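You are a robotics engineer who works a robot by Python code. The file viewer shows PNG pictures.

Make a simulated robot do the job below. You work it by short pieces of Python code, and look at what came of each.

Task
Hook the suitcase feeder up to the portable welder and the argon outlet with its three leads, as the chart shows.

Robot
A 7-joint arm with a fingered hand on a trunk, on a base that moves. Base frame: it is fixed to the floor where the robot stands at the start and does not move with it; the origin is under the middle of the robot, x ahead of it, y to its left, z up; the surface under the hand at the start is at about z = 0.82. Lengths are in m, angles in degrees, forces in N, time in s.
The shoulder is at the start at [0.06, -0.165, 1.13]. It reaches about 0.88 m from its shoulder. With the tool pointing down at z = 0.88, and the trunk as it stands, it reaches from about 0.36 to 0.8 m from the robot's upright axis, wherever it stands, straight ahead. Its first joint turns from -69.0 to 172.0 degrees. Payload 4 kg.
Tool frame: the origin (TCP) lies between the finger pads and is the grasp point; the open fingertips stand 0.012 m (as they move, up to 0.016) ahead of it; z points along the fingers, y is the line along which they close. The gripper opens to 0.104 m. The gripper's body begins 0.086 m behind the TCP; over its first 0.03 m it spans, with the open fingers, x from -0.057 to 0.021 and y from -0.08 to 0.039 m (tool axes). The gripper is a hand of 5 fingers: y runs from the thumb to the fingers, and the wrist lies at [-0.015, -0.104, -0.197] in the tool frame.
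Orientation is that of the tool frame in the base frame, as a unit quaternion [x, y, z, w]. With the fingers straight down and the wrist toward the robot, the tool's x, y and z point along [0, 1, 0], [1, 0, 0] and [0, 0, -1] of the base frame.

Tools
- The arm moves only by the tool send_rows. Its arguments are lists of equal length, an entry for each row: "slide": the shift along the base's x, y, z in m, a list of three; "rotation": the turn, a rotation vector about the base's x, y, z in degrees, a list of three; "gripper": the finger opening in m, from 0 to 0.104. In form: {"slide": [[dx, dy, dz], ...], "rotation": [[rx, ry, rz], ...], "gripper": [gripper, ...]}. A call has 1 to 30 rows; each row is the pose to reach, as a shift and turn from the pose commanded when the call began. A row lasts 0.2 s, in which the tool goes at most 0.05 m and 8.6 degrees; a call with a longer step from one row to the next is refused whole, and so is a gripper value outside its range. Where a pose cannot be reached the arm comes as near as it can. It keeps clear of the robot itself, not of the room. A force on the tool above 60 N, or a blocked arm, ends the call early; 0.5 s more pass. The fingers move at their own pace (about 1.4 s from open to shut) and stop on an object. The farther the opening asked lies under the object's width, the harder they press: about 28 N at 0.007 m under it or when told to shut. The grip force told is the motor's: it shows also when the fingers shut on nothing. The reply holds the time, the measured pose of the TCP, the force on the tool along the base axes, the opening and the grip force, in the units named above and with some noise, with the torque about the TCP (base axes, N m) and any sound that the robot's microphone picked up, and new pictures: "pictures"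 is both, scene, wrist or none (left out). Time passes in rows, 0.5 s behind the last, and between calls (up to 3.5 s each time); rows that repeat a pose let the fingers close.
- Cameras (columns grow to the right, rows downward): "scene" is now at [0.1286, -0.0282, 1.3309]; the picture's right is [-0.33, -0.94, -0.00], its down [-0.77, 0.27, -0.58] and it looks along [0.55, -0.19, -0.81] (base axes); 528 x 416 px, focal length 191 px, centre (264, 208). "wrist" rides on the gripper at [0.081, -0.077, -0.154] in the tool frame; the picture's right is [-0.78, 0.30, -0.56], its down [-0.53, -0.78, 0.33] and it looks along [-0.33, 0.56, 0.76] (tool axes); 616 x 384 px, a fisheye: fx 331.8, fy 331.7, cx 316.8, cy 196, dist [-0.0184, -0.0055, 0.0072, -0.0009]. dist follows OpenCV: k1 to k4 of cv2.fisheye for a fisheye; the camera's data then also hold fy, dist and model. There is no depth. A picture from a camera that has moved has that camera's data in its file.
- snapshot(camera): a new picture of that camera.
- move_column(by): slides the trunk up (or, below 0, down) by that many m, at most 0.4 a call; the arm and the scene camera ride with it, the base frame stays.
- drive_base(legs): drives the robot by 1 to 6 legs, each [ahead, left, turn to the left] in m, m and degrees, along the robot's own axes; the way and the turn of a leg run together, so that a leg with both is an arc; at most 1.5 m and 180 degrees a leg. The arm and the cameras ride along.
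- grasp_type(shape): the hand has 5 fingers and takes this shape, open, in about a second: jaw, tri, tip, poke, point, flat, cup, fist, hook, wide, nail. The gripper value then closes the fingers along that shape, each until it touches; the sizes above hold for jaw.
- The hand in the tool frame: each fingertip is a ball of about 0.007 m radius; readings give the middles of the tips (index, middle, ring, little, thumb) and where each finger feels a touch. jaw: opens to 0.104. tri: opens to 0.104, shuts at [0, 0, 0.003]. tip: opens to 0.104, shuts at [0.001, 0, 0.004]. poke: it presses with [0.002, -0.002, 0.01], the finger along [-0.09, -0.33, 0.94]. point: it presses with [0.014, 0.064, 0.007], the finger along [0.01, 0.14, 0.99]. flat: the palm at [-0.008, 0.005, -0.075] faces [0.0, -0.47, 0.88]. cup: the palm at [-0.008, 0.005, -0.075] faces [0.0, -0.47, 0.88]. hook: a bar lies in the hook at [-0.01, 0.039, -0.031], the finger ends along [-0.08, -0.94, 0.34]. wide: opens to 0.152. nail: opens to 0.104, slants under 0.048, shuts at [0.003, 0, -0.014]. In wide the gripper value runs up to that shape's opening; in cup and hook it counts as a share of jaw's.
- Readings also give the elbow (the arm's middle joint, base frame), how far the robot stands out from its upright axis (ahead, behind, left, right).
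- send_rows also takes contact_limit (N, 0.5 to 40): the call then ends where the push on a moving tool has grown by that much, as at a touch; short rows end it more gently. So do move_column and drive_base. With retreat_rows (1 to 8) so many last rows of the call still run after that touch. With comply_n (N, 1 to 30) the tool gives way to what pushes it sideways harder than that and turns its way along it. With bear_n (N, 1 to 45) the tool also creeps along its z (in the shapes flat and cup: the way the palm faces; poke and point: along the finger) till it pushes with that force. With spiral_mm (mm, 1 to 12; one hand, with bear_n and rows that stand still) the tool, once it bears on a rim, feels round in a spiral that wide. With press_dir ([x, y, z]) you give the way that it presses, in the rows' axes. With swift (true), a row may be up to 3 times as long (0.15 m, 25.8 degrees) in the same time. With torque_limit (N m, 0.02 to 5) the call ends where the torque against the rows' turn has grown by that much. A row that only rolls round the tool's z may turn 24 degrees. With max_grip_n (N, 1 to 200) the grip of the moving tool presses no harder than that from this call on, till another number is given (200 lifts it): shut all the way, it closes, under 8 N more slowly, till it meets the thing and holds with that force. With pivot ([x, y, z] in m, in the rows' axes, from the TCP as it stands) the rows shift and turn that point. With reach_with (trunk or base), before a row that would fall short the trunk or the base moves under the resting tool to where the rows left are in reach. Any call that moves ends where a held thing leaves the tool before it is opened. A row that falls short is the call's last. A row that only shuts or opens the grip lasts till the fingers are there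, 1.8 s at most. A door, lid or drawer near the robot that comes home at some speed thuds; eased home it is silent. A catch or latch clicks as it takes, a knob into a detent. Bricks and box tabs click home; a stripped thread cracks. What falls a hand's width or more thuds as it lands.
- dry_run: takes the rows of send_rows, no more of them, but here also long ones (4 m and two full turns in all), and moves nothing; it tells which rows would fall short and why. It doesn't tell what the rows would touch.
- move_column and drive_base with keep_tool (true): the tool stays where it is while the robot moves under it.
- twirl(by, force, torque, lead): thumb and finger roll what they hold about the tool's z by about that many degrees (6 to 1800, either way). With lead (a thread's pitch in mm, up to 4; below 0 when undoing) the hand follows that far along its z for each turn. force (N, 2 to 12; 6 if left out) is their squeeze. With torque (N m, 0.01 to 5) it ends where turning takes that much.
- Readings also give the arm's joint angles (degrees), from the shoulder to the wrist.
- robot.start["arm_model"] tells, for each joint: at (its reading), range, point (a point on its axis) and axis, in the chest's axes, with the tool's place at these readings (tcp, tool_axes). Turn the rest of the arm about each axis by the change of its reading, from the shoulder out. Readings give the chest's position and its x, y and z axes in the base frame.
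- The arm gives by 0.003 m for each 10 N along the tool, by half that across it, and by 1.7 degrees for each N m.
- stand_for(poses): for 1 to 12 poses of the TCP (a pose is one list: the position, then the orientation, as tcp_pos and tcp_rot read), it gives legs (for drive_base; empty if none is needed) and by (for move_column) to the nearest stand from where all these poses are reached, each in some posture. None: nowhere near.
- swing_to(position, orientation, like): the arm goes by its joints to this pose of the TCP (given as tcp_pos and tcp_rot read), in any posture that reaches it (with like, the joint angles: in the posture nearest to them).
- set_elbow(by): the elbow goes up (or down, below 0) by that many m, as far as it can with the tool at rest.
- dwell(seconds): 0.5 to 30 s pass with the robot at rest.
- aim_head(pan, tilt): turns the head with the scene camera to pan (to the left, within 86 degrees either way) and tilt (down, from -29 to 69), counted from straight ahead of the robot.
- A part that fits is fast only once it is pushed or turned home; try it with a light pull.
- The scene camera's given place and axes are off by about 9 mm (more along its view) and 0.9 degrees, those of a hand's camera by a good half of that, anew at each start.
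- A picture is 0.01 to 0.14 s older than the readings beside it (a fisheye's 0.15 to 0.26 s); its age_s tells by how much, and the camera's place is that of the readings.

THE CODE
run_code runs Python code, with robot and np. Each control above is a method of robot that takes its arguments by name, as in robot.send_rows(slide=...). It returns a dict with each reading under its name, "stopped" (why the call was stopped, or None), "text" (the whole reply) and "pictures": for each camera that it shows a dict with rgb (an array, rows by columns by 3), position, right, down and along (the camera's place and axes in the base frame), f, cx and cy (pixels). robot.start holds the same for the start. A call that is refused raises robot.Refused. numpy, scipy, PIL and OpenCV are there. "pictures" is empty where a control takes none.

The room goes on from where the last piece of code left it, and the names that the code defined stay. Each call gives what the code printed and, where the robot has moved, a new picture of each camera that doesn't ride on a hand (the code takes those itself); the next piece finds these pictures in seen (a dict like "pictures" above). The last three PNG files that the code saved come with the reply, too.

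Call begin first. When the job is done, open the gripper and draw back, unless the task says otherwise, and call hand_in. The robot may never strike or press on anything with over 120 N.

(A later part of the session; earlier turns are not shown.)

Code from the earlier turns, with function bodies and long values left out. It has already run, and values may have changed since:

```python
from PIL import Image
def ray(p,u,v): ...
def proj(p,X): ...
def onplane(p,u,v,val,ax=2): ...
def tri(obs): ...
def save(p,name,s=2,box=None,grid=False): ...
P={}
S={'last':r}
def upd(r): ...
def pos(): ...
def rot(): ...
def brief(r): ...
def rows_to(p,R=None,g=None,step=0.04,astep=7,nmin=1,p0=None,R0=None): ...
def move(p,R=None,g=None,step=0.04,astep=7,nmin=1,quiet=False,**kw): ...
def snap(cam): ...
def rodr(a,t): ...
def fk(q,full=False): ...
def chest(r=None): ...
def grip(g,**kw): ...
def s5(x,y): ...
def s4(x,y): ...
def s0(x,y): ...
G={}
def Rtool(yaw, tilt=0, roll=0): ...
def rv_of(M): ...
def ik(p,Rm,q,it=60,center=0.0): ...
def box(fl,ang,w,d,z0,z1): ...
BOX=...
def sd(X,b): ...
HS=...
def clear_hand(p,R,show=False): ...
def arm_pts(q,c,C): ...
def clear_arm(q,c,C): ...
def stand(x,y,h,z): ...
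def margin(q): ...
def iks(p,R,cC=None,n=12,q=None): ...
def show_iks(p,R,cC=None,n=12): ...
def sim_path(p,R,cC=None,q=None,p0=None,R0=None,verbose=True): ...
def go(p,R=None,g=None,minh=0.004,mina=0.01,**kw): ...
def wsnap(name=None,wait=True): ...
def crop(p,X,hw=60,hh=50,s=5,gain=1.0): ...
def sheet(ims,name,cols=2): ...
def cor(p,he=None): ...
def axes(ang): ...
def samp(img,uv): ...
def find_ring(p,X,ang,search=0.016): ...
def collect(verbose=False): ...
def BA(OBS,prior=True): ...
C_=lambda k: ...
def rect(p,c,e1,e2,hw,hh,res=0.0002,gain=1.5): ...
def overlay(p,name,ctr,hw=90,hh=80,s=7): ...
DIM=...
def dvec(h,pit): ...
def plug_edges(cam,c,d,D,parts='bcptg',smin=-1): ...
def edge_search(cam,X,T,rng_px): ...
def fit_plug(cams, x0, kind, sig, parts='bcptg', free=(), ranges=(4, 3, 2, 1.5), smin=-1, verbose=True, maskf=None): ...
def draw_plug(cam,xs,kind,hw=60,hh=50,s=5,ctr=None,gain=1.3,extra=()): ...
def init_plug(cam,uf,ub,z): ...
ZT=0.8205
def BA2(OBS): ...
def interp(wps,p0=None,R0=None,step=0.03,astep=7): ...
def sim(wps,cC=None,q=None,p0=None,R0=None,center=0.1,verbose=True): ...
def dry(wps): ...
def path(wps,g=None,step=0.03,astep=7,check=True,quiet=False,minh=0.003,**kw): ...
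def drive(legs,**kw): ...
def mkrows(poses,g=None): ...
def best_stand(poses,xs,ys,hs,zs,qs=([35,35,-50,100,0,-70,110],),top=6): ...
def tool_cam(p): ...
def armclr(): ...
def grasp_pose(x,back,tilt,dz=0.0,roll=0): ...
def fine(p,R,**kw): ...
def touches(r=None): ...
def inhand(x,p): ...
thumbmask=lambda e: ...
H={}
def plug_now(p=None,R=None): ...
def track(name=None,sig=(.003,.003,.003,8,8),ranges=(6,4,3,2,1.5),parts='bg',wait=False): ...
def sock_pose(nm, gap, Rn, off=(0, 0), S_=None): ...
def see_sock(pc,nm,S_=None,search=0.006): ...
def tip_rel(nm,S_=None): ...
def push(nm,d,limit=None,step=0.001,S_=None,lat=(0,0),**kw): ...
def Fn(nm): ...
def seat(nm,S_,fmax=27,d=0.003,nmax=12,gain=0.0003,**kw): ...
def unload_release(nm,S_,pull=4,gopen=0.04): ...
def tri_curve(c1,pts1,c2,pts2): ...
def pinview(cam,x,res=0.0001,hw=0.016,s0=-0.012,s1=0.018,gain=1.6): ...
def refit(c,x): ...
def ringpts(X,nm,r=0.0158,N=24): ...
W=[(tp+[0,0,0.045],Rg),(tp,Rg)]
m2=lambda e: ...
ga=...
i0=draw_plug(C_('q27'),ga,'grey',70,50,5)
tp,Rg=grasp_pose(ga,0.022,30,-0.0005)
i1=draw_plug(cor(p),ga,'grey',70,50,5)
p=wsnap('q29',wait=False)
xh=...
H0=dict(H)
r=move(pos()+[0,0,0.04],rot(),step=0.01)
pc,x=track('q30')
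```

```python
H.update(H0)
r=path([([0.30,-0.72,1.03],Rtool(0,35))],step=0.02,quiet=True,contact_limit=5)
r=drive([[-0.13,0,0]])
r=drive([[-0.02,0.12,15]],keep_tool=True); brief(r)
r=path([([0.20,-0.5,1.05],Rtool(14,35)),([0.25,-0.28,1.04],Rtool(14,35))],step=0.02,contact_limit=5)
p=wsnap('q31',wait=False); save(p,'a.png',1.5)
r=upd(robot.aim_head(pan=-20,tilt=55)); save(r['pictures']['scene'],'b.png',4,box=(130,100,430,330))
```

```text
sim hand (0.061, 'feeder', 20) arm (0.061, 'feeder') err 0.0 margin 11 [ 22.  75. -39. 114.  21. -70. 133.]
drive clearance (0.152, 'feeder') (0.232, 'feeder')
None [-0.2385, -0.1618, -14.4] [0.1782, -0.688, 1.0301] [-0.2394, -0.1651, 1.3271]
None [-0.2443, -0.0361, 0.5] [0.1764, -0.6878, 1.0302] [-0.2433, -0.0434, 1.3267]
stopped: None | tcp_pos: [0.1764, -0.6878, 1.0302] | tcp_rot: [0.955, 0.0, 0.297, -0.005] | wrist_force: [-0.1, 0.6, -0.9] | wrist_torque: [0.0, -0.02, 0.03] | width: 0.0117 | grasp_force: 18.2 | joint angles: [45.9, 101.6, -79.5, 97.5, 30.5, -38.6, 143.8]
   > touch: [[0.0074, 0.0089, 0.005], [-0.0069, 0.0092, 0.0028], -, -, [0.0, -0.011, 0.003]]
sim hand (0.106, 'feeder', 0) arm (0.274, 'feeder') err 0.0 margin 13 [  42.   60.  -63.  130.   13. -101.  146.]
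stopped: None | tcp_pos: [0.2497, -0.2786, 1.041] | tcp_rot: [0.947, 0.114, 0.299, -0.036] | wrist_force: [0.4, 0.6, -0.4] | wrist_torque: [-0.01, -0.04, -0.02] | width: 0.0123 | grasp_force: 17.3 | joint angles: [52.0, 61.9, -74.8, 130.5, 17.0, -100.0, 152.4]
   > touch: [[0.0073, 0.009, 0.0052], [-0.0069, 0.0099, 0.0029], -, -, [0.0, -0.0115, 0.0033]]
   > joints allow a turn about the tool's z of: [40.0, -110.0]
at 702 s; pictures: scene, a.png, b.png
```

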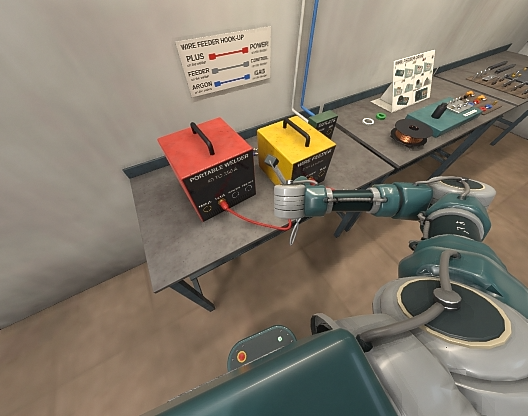

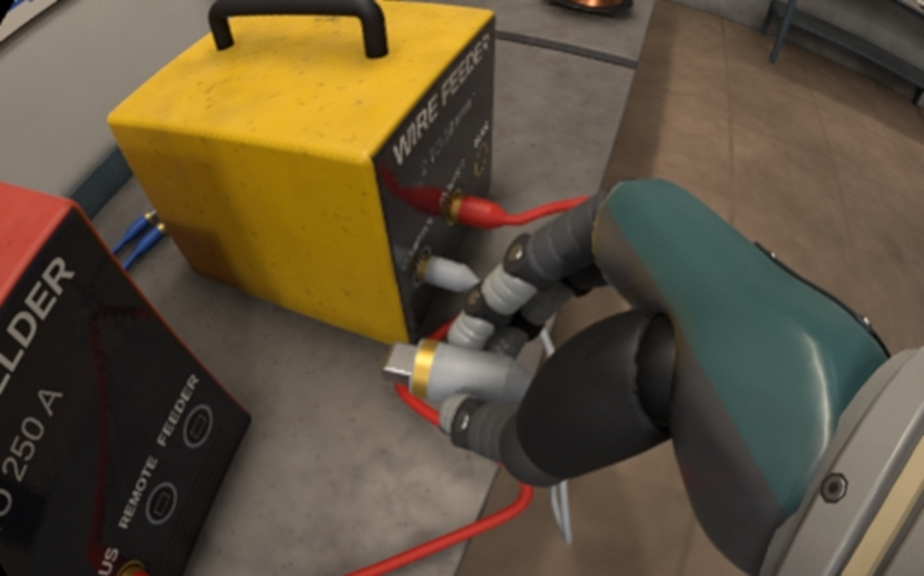

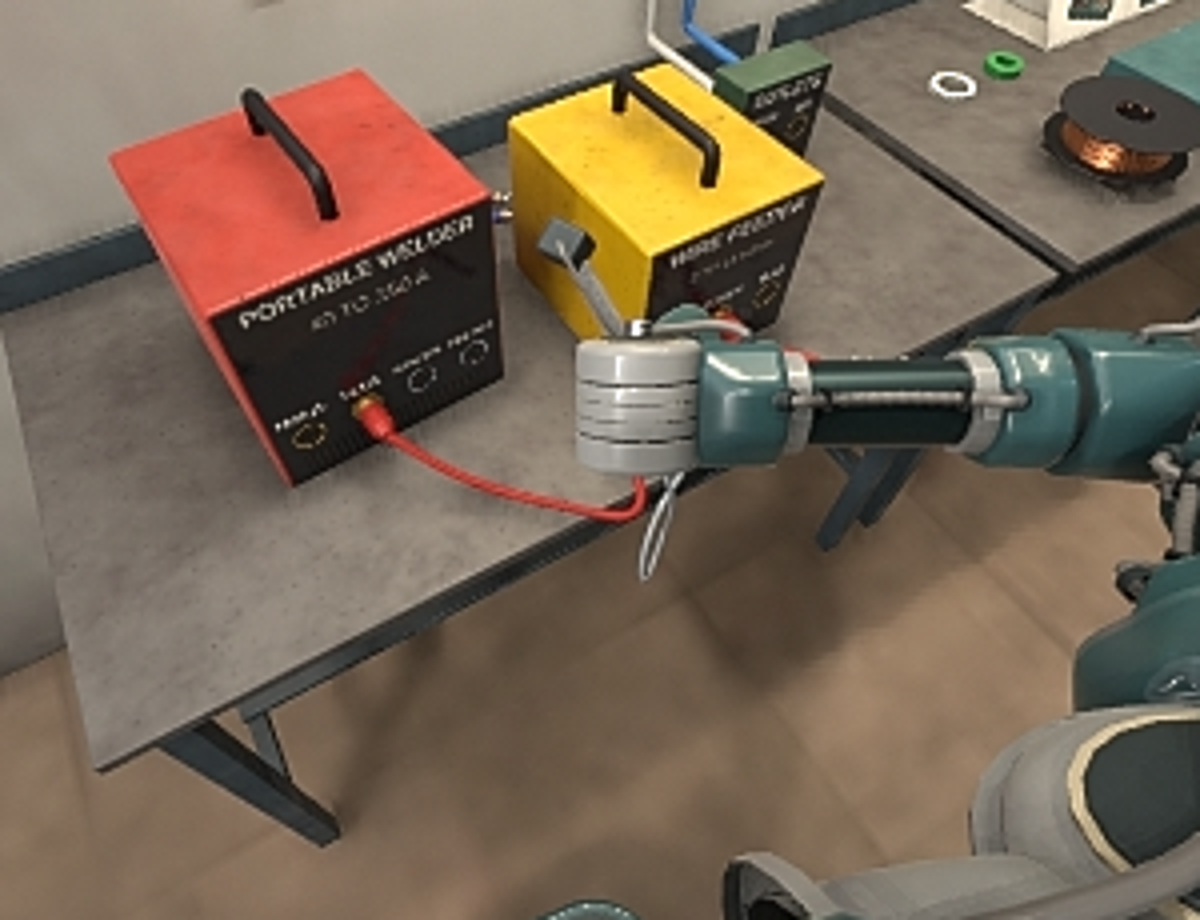

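```python
import inspect
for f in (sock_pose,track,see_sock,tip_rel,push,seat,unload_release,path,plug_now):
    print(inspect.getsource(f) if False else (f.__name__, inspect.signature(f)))
print(H)
print(pos())
p,R=sock_pose('FEEDER',0.03,Rtool(14,30,-4))
print(p,R)
print(clear_hand(p,R))
```

```text
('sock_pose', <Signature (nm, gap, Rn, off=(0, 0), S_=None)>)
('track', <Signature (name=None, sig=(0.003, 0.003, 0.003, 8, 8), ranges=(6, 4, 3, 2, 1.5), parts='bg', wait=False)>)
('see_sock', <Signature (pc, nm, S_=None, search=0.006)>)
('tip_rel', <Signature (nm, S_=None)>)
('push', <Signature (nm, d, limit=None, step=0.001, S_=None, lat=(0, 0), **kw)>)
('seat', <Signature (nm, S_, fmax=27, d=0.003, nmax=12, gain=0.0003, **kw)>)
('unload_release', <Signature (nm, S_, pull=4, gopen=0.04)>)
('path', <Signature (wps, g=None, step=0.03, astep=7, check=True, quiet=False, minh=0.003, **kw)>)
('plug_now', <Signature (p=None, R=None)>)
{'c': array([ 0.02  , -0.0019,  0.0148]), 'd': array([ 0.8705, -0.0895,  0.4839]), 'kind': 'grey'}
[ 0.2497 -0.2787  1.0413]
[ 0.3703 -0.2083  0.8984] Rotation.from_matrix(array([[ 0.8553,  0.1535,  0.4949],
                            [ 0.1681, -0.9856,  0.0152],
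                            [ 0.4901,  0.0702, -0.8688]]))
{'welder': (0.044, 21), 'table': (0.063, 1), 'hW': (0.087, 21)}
at 702 s; pictures: none, as the robot has not moved
```

```python
Rn=Rtool(14,30,-4)
p,R=sock_pose('FEEDER',0.03,Rn)
mid=np.array([0.33,-0.222,0.97])
r=path([(mid,R),(p,R)])
print(brief(r) if r else None, touches())
pc=wsnap('f1',wait=True)
cam=C_('f1')
print(plug_now())
x=track('f1',sig=(.001,.001,.001,3,2))
print(H)
```

```text
sim hand (0.044, 'welder', 21) arm (0.111, 'welder') err 0.0 margin 9 [ 30.  20. -45.  85. -15. -92. 127.]
stopped: None | tcp_pos: [0.3713, -0.2094, 0.899] | tcp_rot: [0.963, 0.086, 0.257, 0.014] | wrist_force: [-0.6, -0.8, -0.8] | wrist_torque: [0.01, -0.01, -0.03] | width: 0.0123 | grasp_force: 18.1 | joint angles: [52.1, 30.9, -81.8, 85.5, 11.2, -92.9, 151.2]
   > touch: [[0.0067, 0.0093, 0.0054], [-0.0073, 0.0098, 0.0031], -, -, [0.0001, -0.0109, 0.0029]]
   > joints allow a turn about the tool's z of: [180.0, -360.0]
stopped: None | tcp_pos: [0.3713, -0.2094, 0.899] | tcp_rot: [0.963, 0.086, 0.257, 0.014] | wrist_force: [-0.6, -0.8, -0.8] | wrist_torque: [0.01, -0.01, -0.03] | width: 0.0123 | grasp_force: 18.1 | joint angles: [52.1, 30.9, -81.8, 85.5, 11.2, -92.9, 151.2]
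   > touch: [[0.0067, 0.0093, 0.0054], [-0.0073, 0.0098, 0.0031], -, -, [0.0001, -0.0109, 0.0029]]
   > joints allow a turn about the tool's z of: [180.0, -360.0]
None touch: [[0.0067, 0.0093, 0.0054], [-0.0073, 0.0098, 0.0031], -, -, [0.0001, -0.0109, 0.0029]]
[ 0.3956 -0.2036  0.8955 14.3938  0.0062]
in hand c [ 0.0196 -0.0027  0.0151] tilt 31.0 yaw -6.3 at x=0 [ 0.     -0.0002  0.0033] | world [ 0.3953 -0.2028  0.8949 15.466  -1.9942]
{'c': array([ 0.0196, -0.0027,  0.0151]), 'd': array([ 0.8519, -0.1105,  0.5118]), 'kind': 'grey'}
at 705 s; pictures: scene
```

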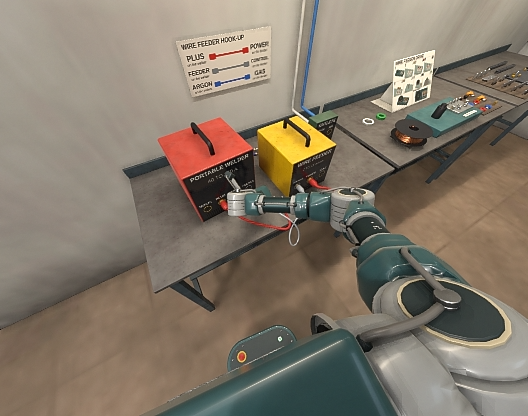

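```python
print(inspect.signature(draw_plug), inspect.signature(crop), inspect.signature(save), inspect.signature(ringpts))
print(x if not isinstance(x,dict) else list(x))
s=see_sock(cam,'FEEDER')
print(s, G['FEEDER'])
save(P['f1'],'f1.png',2)
```

```text
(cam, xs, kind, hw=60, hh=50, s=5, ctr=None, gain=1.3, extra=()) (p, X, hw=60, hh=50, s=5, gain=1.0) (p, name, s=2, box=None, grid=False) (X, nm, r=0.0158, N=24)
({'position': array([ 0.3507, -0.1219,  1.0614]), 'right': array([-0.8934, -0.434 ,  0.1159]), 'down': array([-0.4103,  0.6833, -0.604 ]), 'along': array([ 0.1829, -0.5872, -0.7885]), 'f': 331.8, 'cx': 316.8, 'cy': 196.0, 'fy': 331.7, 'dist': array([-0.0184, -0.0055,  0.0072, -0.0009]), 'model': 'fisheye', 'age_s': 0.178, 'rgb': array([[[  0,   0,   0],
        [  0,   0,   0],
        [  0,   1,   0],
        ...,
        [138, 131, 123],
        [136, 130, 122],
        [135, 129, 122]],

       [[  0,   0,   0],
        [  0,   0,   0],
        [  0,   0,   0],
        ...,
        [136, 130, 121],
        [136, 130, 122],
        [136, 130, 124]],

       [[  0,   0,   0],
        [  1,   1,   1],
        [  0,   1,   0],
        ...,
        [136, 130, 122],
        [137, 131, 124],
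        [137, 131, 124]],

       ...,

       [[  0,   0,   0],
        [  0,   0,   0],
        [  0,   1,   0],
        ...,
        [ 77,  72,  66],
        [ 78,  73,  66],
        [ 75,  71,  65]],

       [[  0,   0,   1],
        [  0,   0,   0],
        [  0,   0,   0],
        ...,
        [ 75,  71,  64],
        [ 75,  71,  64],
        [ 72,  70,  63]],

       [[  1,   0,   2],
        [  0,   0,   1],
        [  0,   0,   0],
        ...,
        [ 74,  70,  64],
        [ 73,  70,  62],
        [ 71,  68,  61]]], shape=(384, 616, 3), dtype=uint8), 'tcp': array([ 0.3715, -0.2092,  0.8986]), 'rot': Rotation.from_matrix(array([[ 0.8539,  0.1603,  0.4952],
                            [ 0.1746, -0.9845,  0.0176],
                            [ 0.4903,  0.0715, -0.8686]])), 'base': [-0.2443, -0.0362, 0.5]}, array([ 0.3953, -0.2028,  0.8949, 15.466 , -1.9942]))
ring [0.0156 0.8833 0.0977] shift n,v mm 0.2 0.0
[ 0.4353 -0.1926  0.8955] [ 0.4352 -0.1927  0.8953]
at 705 s; pictures: f1.png
```

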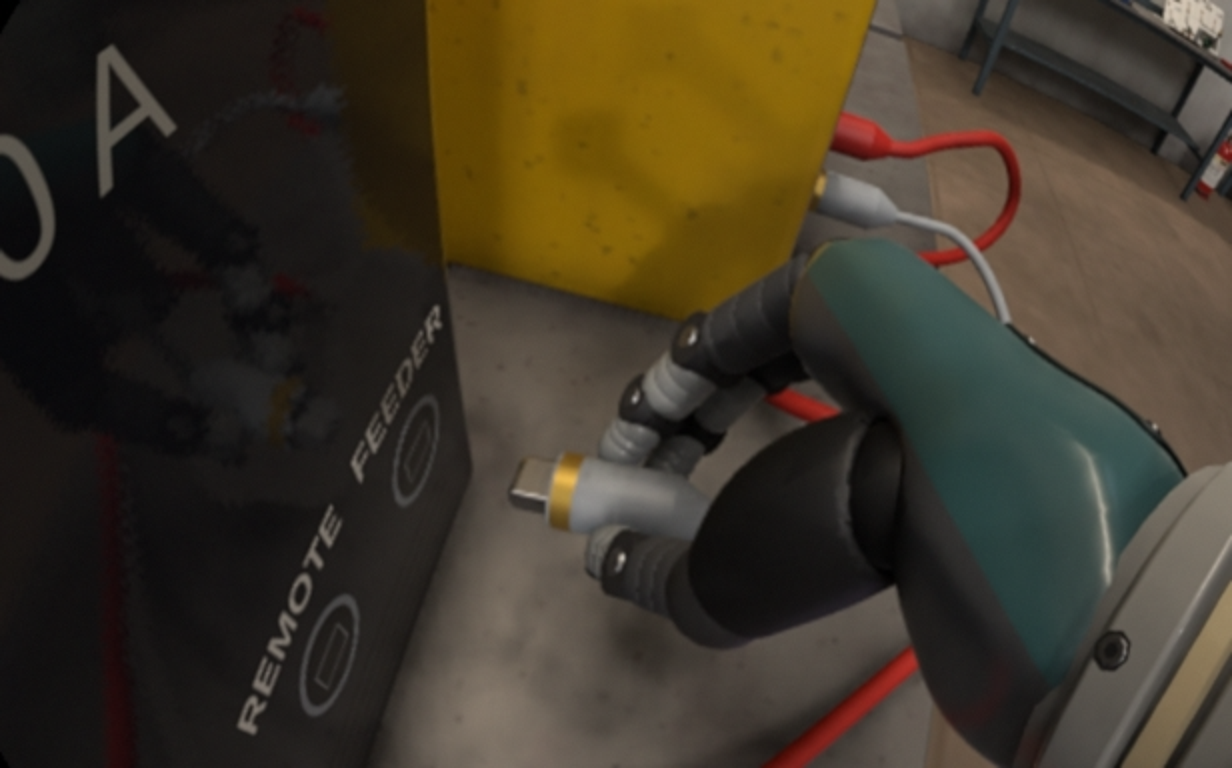

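```python
cam,xx=x
im=draw_plug(cam,[xx],'grey',hw=70,hh=50,s=6,extra=list(ringpts(s,'FEEDER')))
print(type(im))
try:
    im.save('ov.png')
except Exception as e:
    from PIL import Image
    Image.fromarray(im).save('ov.png')
o=pinview(cam,xx)
print(type(o))
```

```text
<class 'numpy.ndarray'>
<class 'numpy.ndarray'>
at 705 s; pictures: ov.png
```

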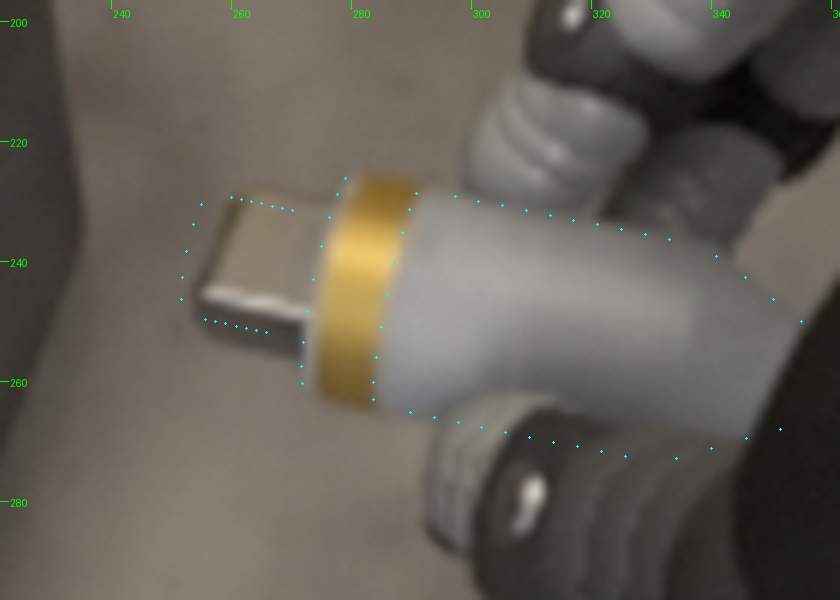

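```python
from PIL import Image
Image.fromarray(o).save('pv.png')
Sf=np.array(s)
Rn=Rtool(13,30.5,-4)
p,R=sock_pose('FEEDER',0.004,Rn,S_=Sf)
print(clear_hand(p,R))
r=move(p,R,step=0.012,quiet=True,contact_limit=4)
print(r['stopped'],r['wrist_force'], pos())
x=track('f2',sig=(.001,.001,.001,2,2),wait=True)
cam,xx=x
s2=see_sock(cam,'FEEDER')
print(tip_rel('FEEDER',S_=np.array(s2)))
im=draw_plug(cam,[xx],'grey',hw=70,hh=50,s=6,extra=list(ringpts(s2,'FEEDER')))
Image.fromarray(im).save('ov.png')
```

```text
{'welder': (0.022, 21), 'table': (0.063, 1), 'hW': (0.066, 21)}
None [-0.3, -0.6, 0.2] [ 0.3934 -0.2009  0.8959]
in hand c [ 0.0199 -0.0017  0.0146] tilt 32.7 yaw -6.3 at x=0 [0.     0.0009 0.0018] | world [ 0.4175 -0.1966  0.8938 13.7228 -1.8501]
ring not found
[-6.1  0.5 -1.9]
at 707 s; pictures: scene, pv.png, ov.png
```

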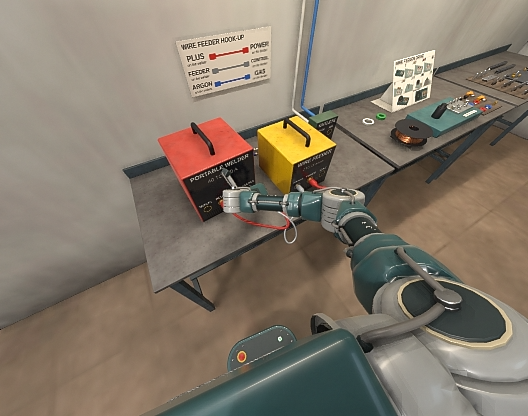

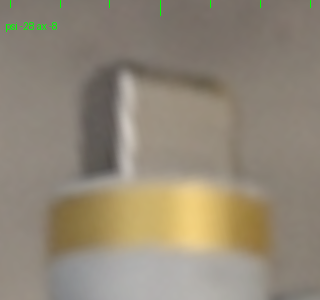

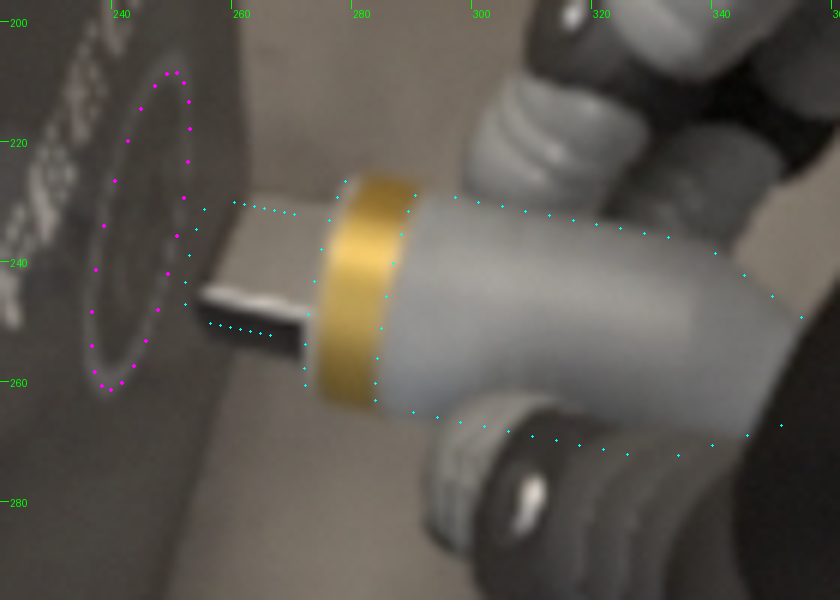

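```python
H['c']=np.array([0.0198,-0.0022,0.0149]); d_=np.array([0.8519,-0.1105,0.5118]); H['d']=d_/np.linalg.norm(d_)
Rn=Rtool(13,30.5,-8)
p,R=sock_pose('FEEDER',0.004,Rn,S_=Sf)
print(clear_hand(p,R))
r=move(p,R,step=0.01,quiet=True,contact_limit=4)
print(plug_now(), tip_rel('FEEDER',S_=Sf))
r=push('FEEDER',0.012,limit=5,S_=Sf)
print(plug_now(), tip_rel('FEEDER',S_=Sf))
wsnap('f3',wait=True)
cam=C_('f3')
im=draw_plug(cam,[plug_now()],'grey',hw=70,hh=50,s=6,extra=list(ringpts(Sf,'FEEDER')))
Image.fromarray(im).save('ov.png')
```

```text
{'welder': (0.022, 21), 'table': (0.063, 2), 'hW': (0.066, 21)}
[ 0.4219 -0.1957  0.8962 13.9023  0.4125] [-1.7  0.2  0.8]
tip [4.1 0.7 0.9] F n,v,z [-2.9 -1.  -0.1] T [-0.02  0.03 -0.02] w 0.0123 18.0 ['stopped in row 10: the force on the tool changed by as much as was ask']
[ 0.4275 -0.1938  0.8963 13.9023  0.4125] [4.1 0.7 0.9]
at 711 s; pictures: scene, ov.png
```

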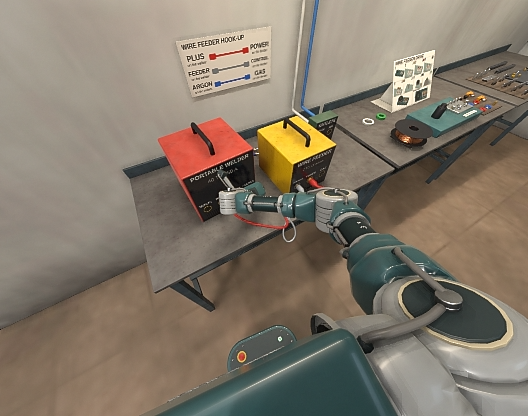

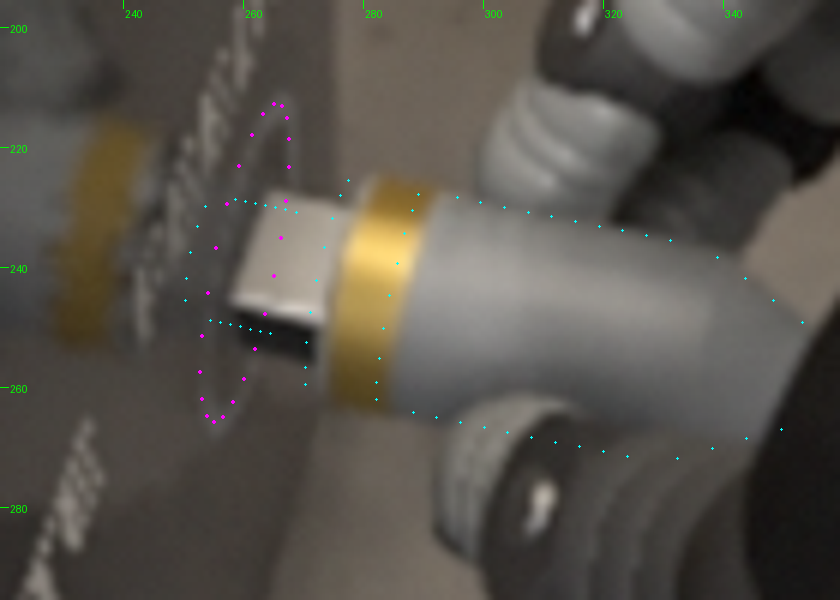

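```python
r=seat('FEEDER',Sf,fmax=22,d=0.003)
wsnap('f4',wait=True)
cam=C_('f4')
im=draw_plug(cam,[plug_now()],'grey',hw=70,hh=50,s=6,extra=list(ringpts(Sf,'FEEDER')))
Image.fromarray(im).save('ov.png')
```

```text
tip [4.4 0.7 1.1] F n,v,z [-4.4 -1.4 -0.2] T [-0.03 -0.01  0.03] w 0.0123 18.0 []
tip [ 5.5 -0.5  2.1] F n,v,z [-6.3 -1.4  0.4] T [-0.05 -0.02  0.  ] w 0.0123 18.3 []
tip [ 8.9 -0.3  0.6] F n,v,z [-8.7 -0.1 -0.5] T [-0.03 -0.07  0.02] w 0.0123 17.8 []
tip [10.9 -0.4  1. ] F n,v,z [-13.1  -0.6   0.6] T [-0.06  0.01 -0.02] w 0.0123 17.6 []
tip [11.4 -0.4  2.2] F n,v,z [-16.1   0.3   1.2] T [-0.05  0.   -0.04] w 0.0123 18.1 []
tip [16.  -1.9  3.1] F n,v,z [-12.3  -1.1   0.3] T [-0.   -0.02 -0.03] w 0.0131 17.9 ['heard: snap']
at 717 s; pictures: scene, ov.png
```

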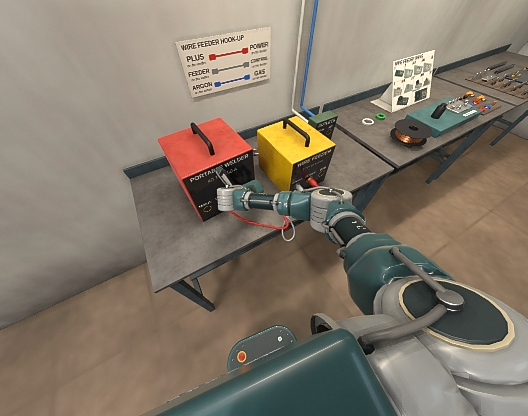

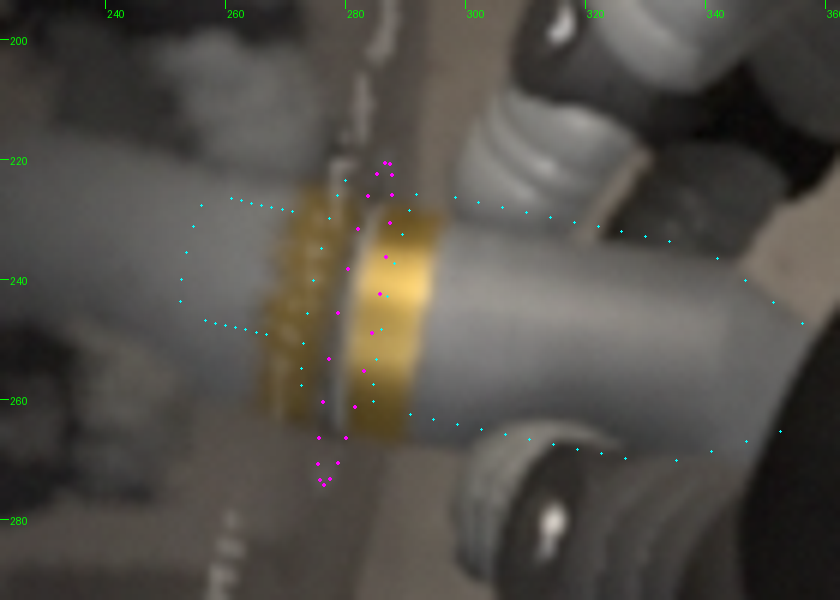

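```python
r=unload_release('FEEDER',Sf,pull=4,gopen=0.04)
print(pos(), touches())
wsnap('f5',wait=True)
save(P['f5'],'f5.png',2)
```

```text
tip [15.7 -0.2  1.8] F n,v,z [-5.4 -1.7  0.7] T [ 0.01 -0.07  0.  ] w 0.0131 18.5 []
tip [15.2 -0.1  1.8] F n,v,z [-2.  -0.7 -0.2] T [-0.04 -0.03  0.  ] w 0.0132 17.8 []
tip [14.3 -0.8  0.6] F n,v,z [ 0.  -1.  -1.1] T [-0.08 -0.02  0.06] w 0.0131 17.9 []
tip [12.6  0.2  0.9] F n,v,z [ 4.4 -2.4 -1.5] T [-0.07 -0.01  0.09] w 0.013 17.6 []
tip [13.   0.1  0.9] F n,v,z [ 1.2  0.  -1.5] T [-0.07 -0.04  0.05] w 0.013 18.2 []
[ 0.4132 -0.1969  0.899 ] None
at 723 s; pictures: scene, f5.png
```

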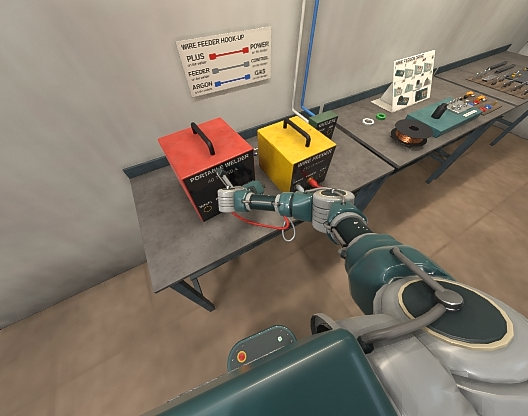

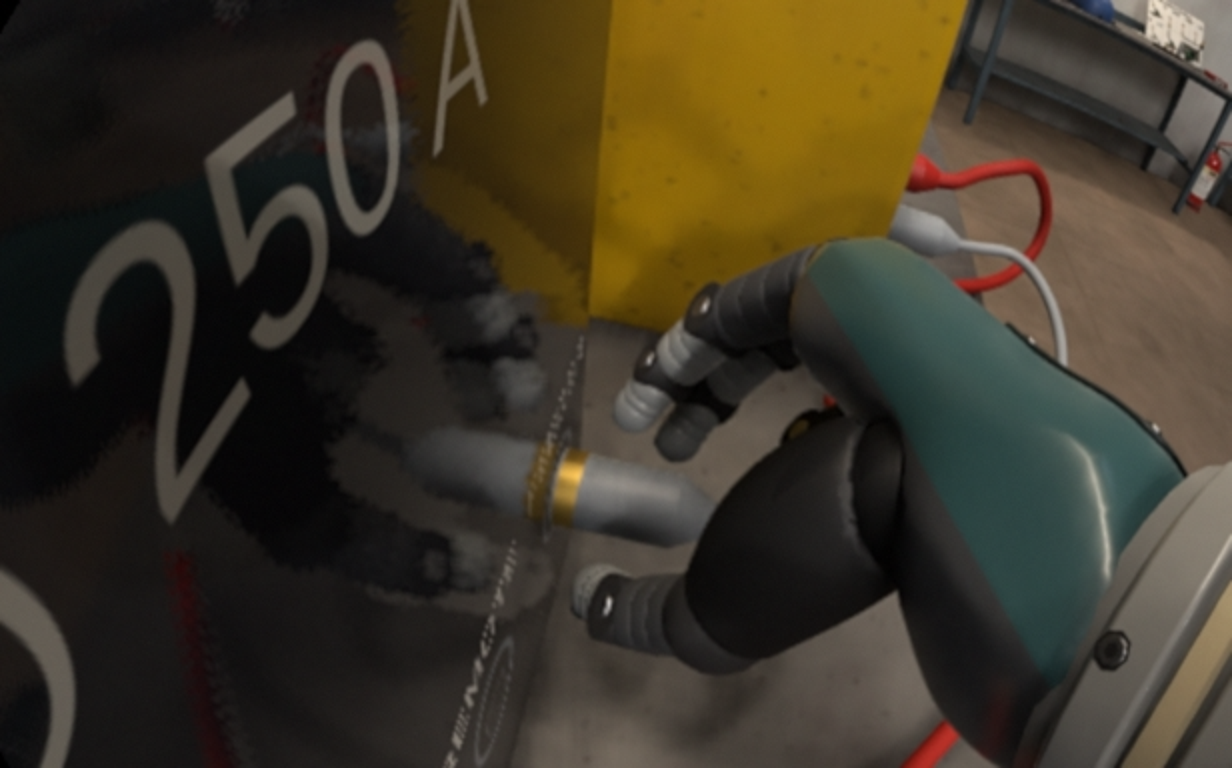

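```python
R=rot(); p=pos()
a=np.array([np.cos(np.radians(14)),np.sin(np.radians(14)),0])
p1=p+np.array([0,0,0.035])-0.015*a
p2=p+np.array([0,0,0.12])-0.06*a
r=path([(p1,R),(p2,R)],step=0.015,contact_limit=5,quiet=True)
print(r['stopped'],pos())
p3=np.array([0.33,-0.26,1.17])
r=path([(p3,Rtool(14,30,0))],quiet=True)
print(r['stopped'],pos())
wsnap('f6',wait=True)
save(P['f6'],'f6.png',2)
sc=robot.snapshot(camera='scene')['pictures']['scene']
save(sc,'sc.png',4,box=(130,70,400,280))
```

```text
sim hand (0.012, 'welder', 21) arm (0.077, 'welder') err 0.0 margin 7 [  34.   23.  -44.  102.  -16. -108.  120.]
None [ 0.3539 -0.2129  1.0199]
sim hand (0.073, 'welder', 0) arm (0.169, 'welder') err 0.0 margin 2 [  68.   50.  -61.  117.   33. -112.  132.]
None [ 0.3295 -0.2566  1.1726]
at 731 s; pictures: scene, f6.png, sc.png
```

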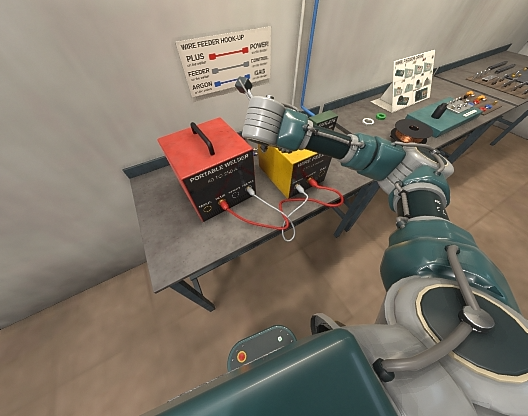

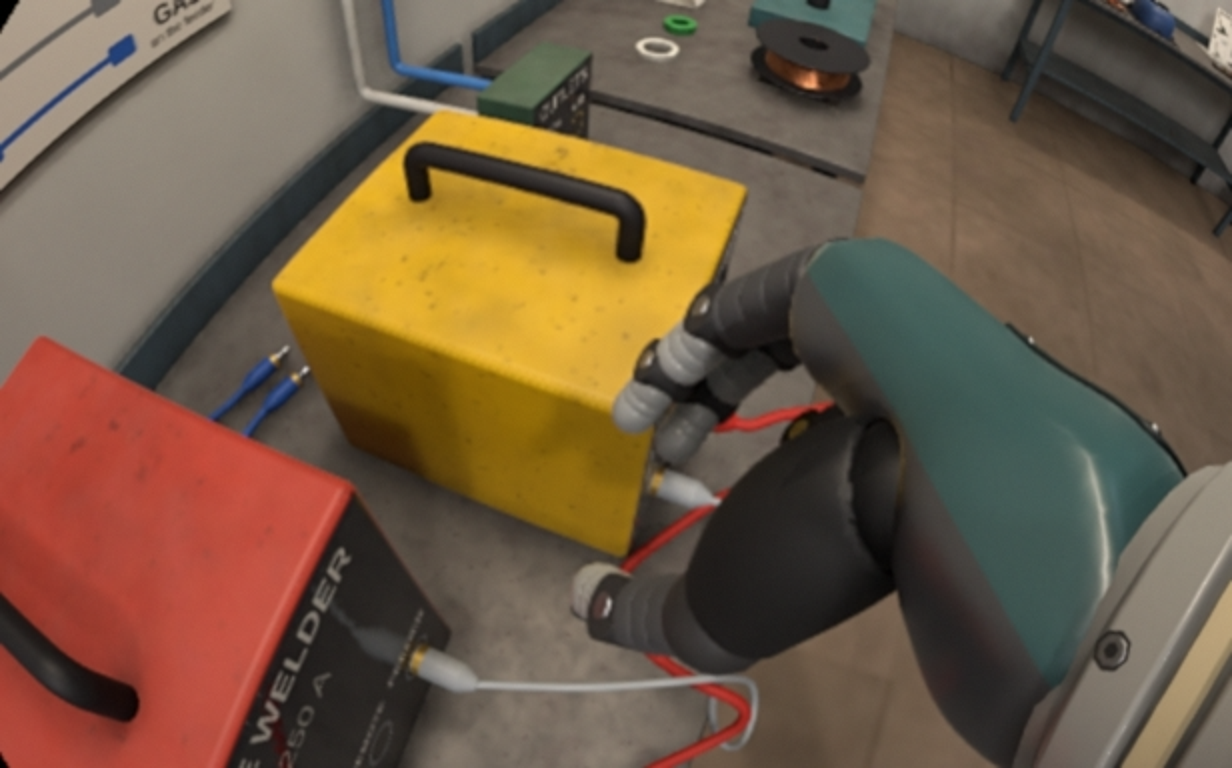

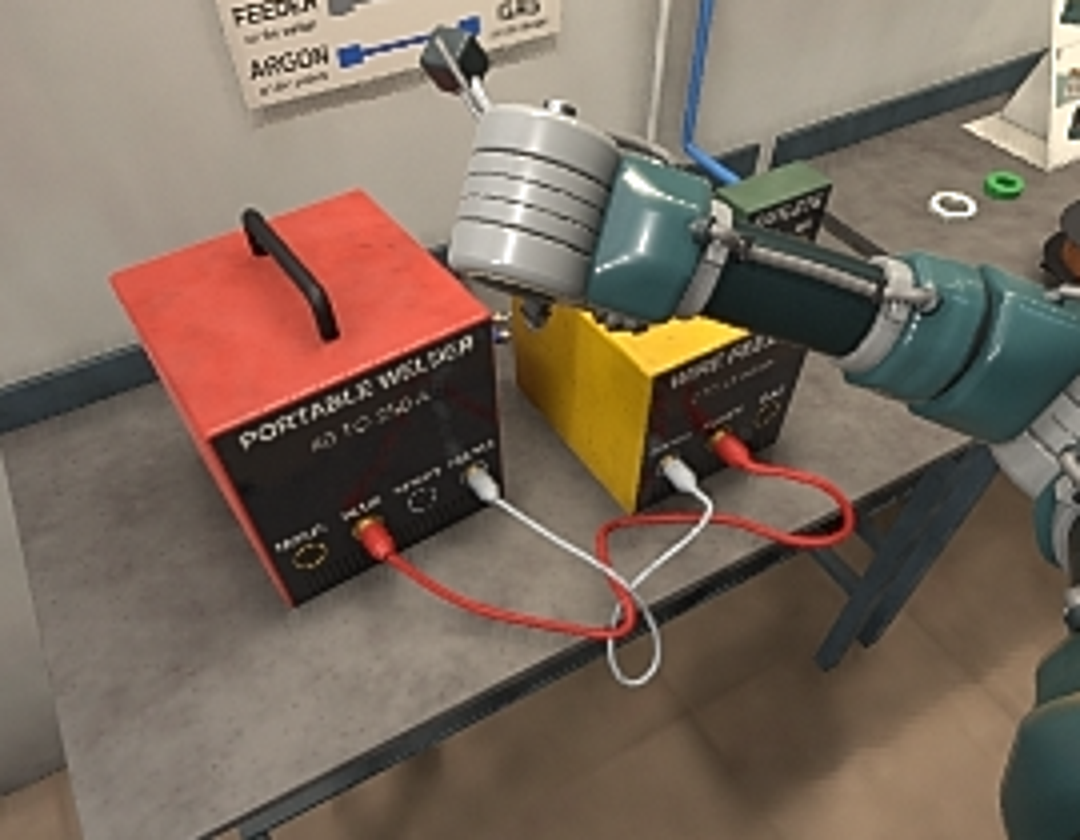

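```python
print(BOX)
print(HS if not isinstance(HS,np.ndarray) else HS.round(3))
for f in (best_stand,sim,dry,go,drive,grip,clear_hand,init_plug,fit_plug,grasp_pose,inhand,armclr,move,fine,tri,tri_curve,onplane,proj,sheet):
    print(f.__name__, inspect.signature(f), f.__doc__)
print(DIM)
print(S['last']['text'])
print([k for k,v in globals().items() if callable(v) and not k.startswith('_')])
```

```text
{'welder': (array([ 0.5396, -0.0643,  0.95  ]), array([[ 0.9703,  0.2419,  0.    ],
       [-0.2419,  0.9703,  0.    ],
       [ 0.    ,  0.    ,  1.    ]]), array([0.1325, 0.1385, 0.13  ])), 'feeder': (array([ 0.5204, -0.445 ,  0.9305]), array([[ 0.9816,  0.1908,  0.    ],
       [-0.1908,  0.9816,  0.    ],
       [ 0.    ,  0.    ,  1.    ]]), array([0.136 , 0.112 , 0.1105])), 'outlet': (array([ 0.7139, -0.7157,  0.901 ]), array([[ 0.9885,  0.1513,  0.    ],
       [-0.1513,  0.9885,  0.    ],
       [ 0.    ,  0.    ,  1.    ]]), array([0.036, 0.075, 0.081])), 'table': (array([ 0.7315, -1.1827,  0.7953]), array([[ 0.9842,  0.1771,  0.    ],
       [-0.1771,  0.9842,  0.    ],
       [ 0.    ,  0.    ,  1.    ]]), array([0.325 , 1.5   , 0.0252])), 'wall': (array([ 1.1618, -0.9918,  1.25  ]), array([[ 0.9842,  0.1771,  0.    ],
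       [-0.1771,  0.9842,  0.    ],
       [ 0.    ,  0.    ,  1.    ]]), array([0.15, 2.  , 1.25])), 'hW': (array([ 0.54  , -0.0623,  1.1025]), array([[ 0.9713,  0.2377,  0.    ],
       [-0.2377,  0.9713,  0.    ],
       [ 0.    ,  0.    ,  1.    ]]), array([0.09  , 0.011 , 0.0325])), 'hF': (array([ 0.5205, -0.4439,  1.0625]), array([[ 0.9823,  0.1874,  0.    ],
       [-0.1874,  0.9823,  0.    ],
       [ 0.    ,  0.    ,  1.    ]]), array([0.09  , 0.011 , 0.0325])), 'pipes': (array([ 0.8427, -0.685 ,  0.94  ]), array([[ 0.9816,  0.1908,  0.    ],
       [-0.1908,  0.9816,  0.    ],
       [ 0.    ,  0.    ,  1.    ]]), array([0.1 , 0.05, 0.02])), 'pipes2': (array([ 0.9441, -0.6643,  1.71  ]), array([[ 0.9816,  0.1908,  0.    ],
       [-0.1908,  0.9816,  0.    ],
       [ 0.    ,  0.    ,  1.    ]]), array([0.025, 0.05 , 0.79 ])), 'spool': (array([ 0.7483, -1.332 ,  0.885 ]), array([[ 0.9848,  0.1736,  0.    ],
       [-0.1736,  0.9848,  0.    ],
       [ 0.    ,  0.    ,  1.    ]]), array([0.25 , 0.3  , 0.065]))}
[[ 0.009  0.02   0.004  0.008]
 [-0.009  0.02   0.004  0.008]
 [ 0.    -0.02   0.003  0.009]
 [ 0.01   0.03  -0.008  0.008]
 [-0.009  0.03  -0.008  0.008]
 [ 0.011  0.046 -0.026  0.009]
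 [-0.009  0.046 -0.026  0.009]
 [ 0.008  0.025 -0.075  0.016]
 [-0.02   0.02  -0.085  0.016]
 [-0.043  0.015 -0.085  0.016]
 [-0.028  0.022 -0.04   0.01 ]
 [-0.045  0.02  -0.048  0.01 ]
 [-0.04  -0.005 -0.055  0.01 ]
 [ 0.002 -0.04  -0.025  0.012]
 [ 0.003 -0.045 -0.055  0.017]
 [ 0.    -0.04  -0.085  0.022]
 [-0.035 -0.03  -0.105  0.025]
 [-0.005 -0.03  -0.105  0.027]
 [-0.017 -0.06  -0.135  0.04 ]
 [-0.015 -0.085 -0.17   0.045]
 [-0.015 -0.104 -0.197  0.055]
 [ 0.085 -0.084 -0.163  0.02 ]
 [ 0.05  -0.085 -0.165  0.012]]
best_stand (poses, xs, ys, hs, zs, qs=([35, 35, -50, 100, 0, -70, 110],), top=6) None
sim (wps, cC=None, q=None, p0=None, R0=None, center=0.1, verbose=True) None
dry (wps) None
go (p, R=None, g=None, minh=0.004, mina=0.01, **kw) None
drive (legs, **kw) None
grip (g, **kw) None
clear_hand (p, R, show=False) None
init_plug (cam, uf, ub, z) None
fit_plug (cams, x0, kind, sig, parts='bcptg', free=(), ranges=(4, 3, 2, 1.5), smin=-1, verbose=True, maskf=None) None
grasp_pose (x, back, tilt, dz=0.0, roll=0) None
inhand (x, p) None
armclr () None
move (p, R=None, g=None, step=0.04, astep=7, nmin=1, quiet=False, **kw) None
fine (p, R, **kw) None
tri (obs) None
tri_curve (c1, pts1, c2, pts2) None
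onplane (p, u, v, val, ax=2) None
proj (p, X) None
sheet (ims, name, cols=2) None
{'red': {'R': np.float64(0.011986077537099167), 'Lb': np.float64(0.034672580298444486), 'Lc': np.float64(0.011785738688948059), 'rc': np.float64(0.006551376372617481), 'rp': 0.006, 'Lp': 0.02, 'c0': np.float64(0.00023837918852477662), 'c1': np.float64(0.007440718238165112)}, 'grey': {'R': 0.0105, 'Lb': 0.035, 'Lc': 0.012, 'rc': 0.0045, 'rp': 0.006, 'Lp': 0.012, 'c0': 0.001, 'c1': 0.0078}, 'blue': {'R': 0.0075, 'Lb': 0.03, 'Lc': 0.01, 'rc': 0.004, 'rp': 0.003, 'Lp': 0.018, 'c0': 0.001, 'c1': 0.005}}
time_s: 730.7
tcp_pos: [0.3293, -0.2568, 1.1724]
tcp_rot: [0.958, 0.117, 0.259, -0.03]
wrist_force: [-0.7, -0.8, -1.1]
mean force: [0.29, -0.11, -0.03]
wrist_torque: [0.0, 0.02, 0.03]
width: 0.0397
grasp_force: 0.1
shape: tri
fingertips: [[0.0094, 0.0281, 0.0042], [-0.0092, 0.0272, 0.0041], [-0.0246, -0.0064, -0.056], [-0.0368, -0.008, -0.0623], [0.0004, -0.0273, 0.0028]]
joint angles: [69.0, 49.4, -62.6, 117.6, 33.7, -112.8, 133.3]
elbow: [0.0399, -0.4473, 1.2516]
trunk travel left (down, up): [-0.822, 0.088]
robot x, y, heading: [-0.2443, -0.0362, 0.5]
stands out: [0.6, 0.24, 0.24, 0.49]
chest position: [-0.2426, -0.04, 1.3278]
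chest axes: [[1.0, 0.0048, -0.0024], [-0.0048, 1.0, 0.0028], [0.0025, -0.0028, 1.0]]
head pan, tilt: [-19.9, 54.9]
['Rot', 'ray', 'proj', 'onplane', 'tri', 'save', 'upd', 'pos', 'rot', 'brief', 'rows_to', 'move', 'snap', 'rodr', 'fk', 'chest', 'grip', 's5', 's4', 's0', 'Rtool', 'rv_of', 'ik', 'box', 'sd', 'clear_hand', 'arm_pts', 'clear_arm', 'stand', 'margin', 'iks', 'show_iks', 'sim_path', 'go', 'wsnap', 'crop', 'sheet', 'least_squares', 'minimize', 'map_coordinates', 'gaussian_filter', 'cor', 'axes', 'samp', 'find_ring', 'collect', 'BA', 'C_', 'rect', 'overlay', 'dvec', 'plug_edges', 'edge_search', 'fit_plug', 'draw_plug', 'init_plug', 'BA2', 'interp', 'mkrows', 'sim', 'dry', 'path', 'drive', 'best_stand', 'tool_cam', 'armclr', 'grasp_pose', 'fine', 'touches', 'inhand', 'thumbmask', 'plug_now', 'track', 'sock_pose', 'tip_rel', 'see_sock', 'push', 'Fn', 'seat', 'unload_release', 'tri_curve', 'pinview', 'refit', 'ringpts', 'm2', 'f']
at 731 s; pictures: none, as the robot has not moved
```

```python
c6=C_('f6')
try:
    print('grey loop',tri([(sc,288,240.75),(c6,367.5,374)]))
except Exception as e:
    print(e)
for uv in [(288/2,347/2),(308/2,369/2),(243/2,388/2),(265/2,409/2)]:
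    print(uv,onplane(c6,uv[0],uv[1],ZT+0.007))
print('bench right edge',onplane(c6,600/2,103/2,ZT),onplane(c6,860/2,182/2,ZT))
am=robot.start['arm_model']
print(am)
print(robot.start['text'])
```

```text
grey loop (array([ 0.1952, -0.2844,  0.7451]), [0.0058, 0.0058])
(144.0, 173.5) [ 0.7679 -0.3483  0.8275]
(154.0, 184.5) [ 0.7268 -0.342   0.8275]
(121.5, 194.0) [ 0.7724 -0.2837  0.8275]
(132.5, 204.5) [ 0.731  -0.2818  0.8275]
bench right edge [ 0.749  -0.9169  0.8205] [ 0.3627 -0.9883  0.8205]
{'at': [123.2, 16.7, -67.3, 108.48, -86.56, 111.63, -88.3], 'range': [[-66.0, 170.0], [-23.0, 147.0], [-147.0, 147.0], [2.0, 144.0], [-164.0, 164.0], [-115.0, 115.0], [-172.0, 172.0]], 'point': [[0.0576, -0.0935, 0.0002], [0.0576, -0.1635, 0.0002], [0.1392, -0.1928, 0.054], [0.3298, -0.2433, 0.1886], [0.32, -0.148, 0.2298], [0.2668, 0.0543, 0.2899], [0.3, 0.0542, 0.246]], 'axis': [[0.0, -1.0, 0.0013], [0.5494, -0.0011, -0.8355], [0.8003, -0.2867, 0.5266], [-0.5995, -0.3687, 0.7104], [-0.2447, 0.9295, 0.2759], [-0.7966, -0.0305, -0.6037], [0.604, -0.0011, -0.797]], 'slides': [False, False, False, False, False, False, False], 'tcp': [0.3718, 0.069, 0.0929], 'tool_axes': [[0.0, 1.0, -0.0014], [1.0, 0.0, 0.0027], [0.0027, -0.0014, -1.0]]}
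time_s: 0.0
tcp_pos: [0.376, 0.0659, 1.2216]
tcp_rot: [0.707, 0.707, 0.0, -0.001]
wrist_force: [0.0, -0.1, -0.1]
wrist_torque: [-0.02, 0.01, -0.04]
width: 0.1036
grasp_force: 0.1
shape: jaw
fingertips: [[0.0059, 0.0568, 0.0035], [-0.0109, 0.0595, 0.0034], [-0.0278, 0.0587, -0.0001], [-0.0436, 0.0564, -0.019], [0.0005, -0.0585, 0.0015]]
joint angles: [123.2, 16.7, -67.3, 108.5, -86.6, 111.6, -88.3]
elbow: [0.3315, -0.2455, 1.3156]
trunk travel left (down, up): [-0.625, 0.285]
robot x, y, heading: [-0.0026, 0.0009, 0.0]
stands out: [0.453, 0.24, 0.24, 0.314]
chest position: [0.0034, -0.0009, 1.1302]
chest axes: [[1.0, 0.0, -0.0022], [0.0, 1.0, 0.0013], [0.0022, -0.0013, 1.0]]
head pan, tilt: [-19.3, 54.3]
at 731 s; pictures: none, as the robot has not moved
```

```python
import time
for nm,pp in (('near',np.array([0.729,-0.302,0.832])),('far',np.array([0.770,-0.305,0.832]))):
    for yaw,tilt,roll in ((-94,10,0),(-94,15,8),(-94,15,15),(86,0,0),(86,0,-8),(86,0,8),(86,-10,8),(86,-10,-8)):
        R=Rtool(yaw,tilt,roll)
        w=pp+R.apply([-0.015,-0.104,-0.197])
        print(nm,yaw,tilt,roll,'wrist',w.round(3),clear_hand(pp,R))
t=time.time()
pp=np.array([0.729,-0.302,0.832]); R=Rtool(-94,15,8)
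res=best_stand([(pp,R)],[0.0,0.06,0.12],[-0.4,-0.3,-0.2,-0.1],[0,30,60],[1.2,1.3,1.4],qs=([60,20,-50,50,0,-70,45],))
print(time.time()-t)
```

```text
near -94 10 0 wrist [ 0.836 -0.26   1.023] {'wall': (-0.014, 20), 'table': (-0.002, 1), 'feeder': (0.041, 5)}
near -94 15 8 wrist [ 0.81  -0.242  1.031] {'table': (-0.005, 1), 'wall': (0.008, 20), 'feeder': (0.038, 5)}
near -94 15 15 wrist [ 0.786 -0.24   1.039] {'table': (-0.008, 1), 'wall': (0.032, 20), 'feeder': (0.036, 5)}
near 86 0 0 wrist [ 0.624 -0.31   1.029] {'feeder': (-0.054, 20), 'table': (-0.001, 0), 'welder': (0.011, 21)}
near 86 0 -8 wrist [ 0.598 -0.308  1.013] {'feeder': (-0.047, 20), 'table': (-0.003, 2), 'welder': (0.004, 21)}
near 86 0 8 wrist [ 0.653 -0.312  1.042] {'feeder': (-0.036, 20), 'table': (-0.003, 0), 'welder': (0.018, 21)}
near 86 -10 8 wrist [ 0.655 -0.277  1.041] {'feeder': (-0.016, 20), 'welder': (-0.008, 21), 'table': (-0.005, 0)}
near 86 -10 -8 wrist [ 0.6   -0.274  1.012] {'welder': (-0.021, 21), 'feeder': (-0.014, 19), 'table': (-0.003, 2)}
far -94 10 0 wrist [ 0.877 -0.263  1.023] {'wall': (-0.054, 20), 'table': (-0.002, 1), 'feeder': (0.081, 5)}
far -94 15 8 wrist [ 0.851 -0.245  1.031] {'wall': (-0.032, 20), 'table': (-0.005, 1), 'welder': (0.072, 9)}
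far -94 15 15 wrist [ 0.827 -0.243  1.039] {'table': (-0.008, 1), 'wall': (-0.008, 20), 'welder': (0.067, 9)}
far 86 0 0 wrist [ 0.665 -0.313  1.029] {'feeder': (-0.024, 20), 'table': (-0.001, 0), 'welder': (0.024, 21)}
far 86 0 -8 wrist [ 0.639 -0.311  1.013] {'feeder': (-0.049, 20), 'table': (-0.003, 2), 'welder': (0.017, 21)}
far 86 0 8 wrist [ 0.694 -0.315  1.042] {'table': (-0.003, 0), 'feeder': (0.004, 20), 'welder': (0.031, 21)}
far 86 -10 8 wrist [ 0.696 -0.28   1.041] {'table': (-0.005, 0), 'welder': (0.006, 21), 'feeder': (0.015, 20)}
far 86 -10 -8 wrist [ 0.641 -0.277  1.012] {'feeder': (-0.021, 20), 'welder': (-0.008, 21), 'table': (-0.003, 2)}
1.0057086944580078
at 731 s; pictures: none, as the robot has not moved
```

```python
print(res)
pp=np.array([0.770,-0.305,0.834]); R=Rtool(88,0,12)
print(clear_hand(pp,R))
seeds=([70,20,-50,50,0,-70,-120],[70,20,-50,50,180-20,70,60],[70,40,-60,60,-100,70,0],[70,20,-50,50,-160,70,60],[70,30,-70,50,60,-70,-150])
for sd_ in seeds:
    print(sd_)
    res=best_stand([(pp,R)],[-0.04,0.0,0.03],[-0.3,-0.2,-0.1,0.0],[0,20,40,60],[1.2,1.3,1.4],qs=(sd_,),top=4)
    print(res)
```

```text
[]
{'table': (-0.003, 0), 'feeder': (0.019, 20), 'welder': (0.037, 21)}
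[70, 20, -50, 50, 0, -70, -120]
[]
[70, 20, -50, 50, 160, 70, 60]
[]
[70, 40, -60, 60, -100, 70, 0]
[]
[70, 20, -50, 50, -160, 70, 60]
[]
[70, 30, -70, 50, 60, -70, -150]
[]
at 731 s; pictures: none, as the robot has not moved
```

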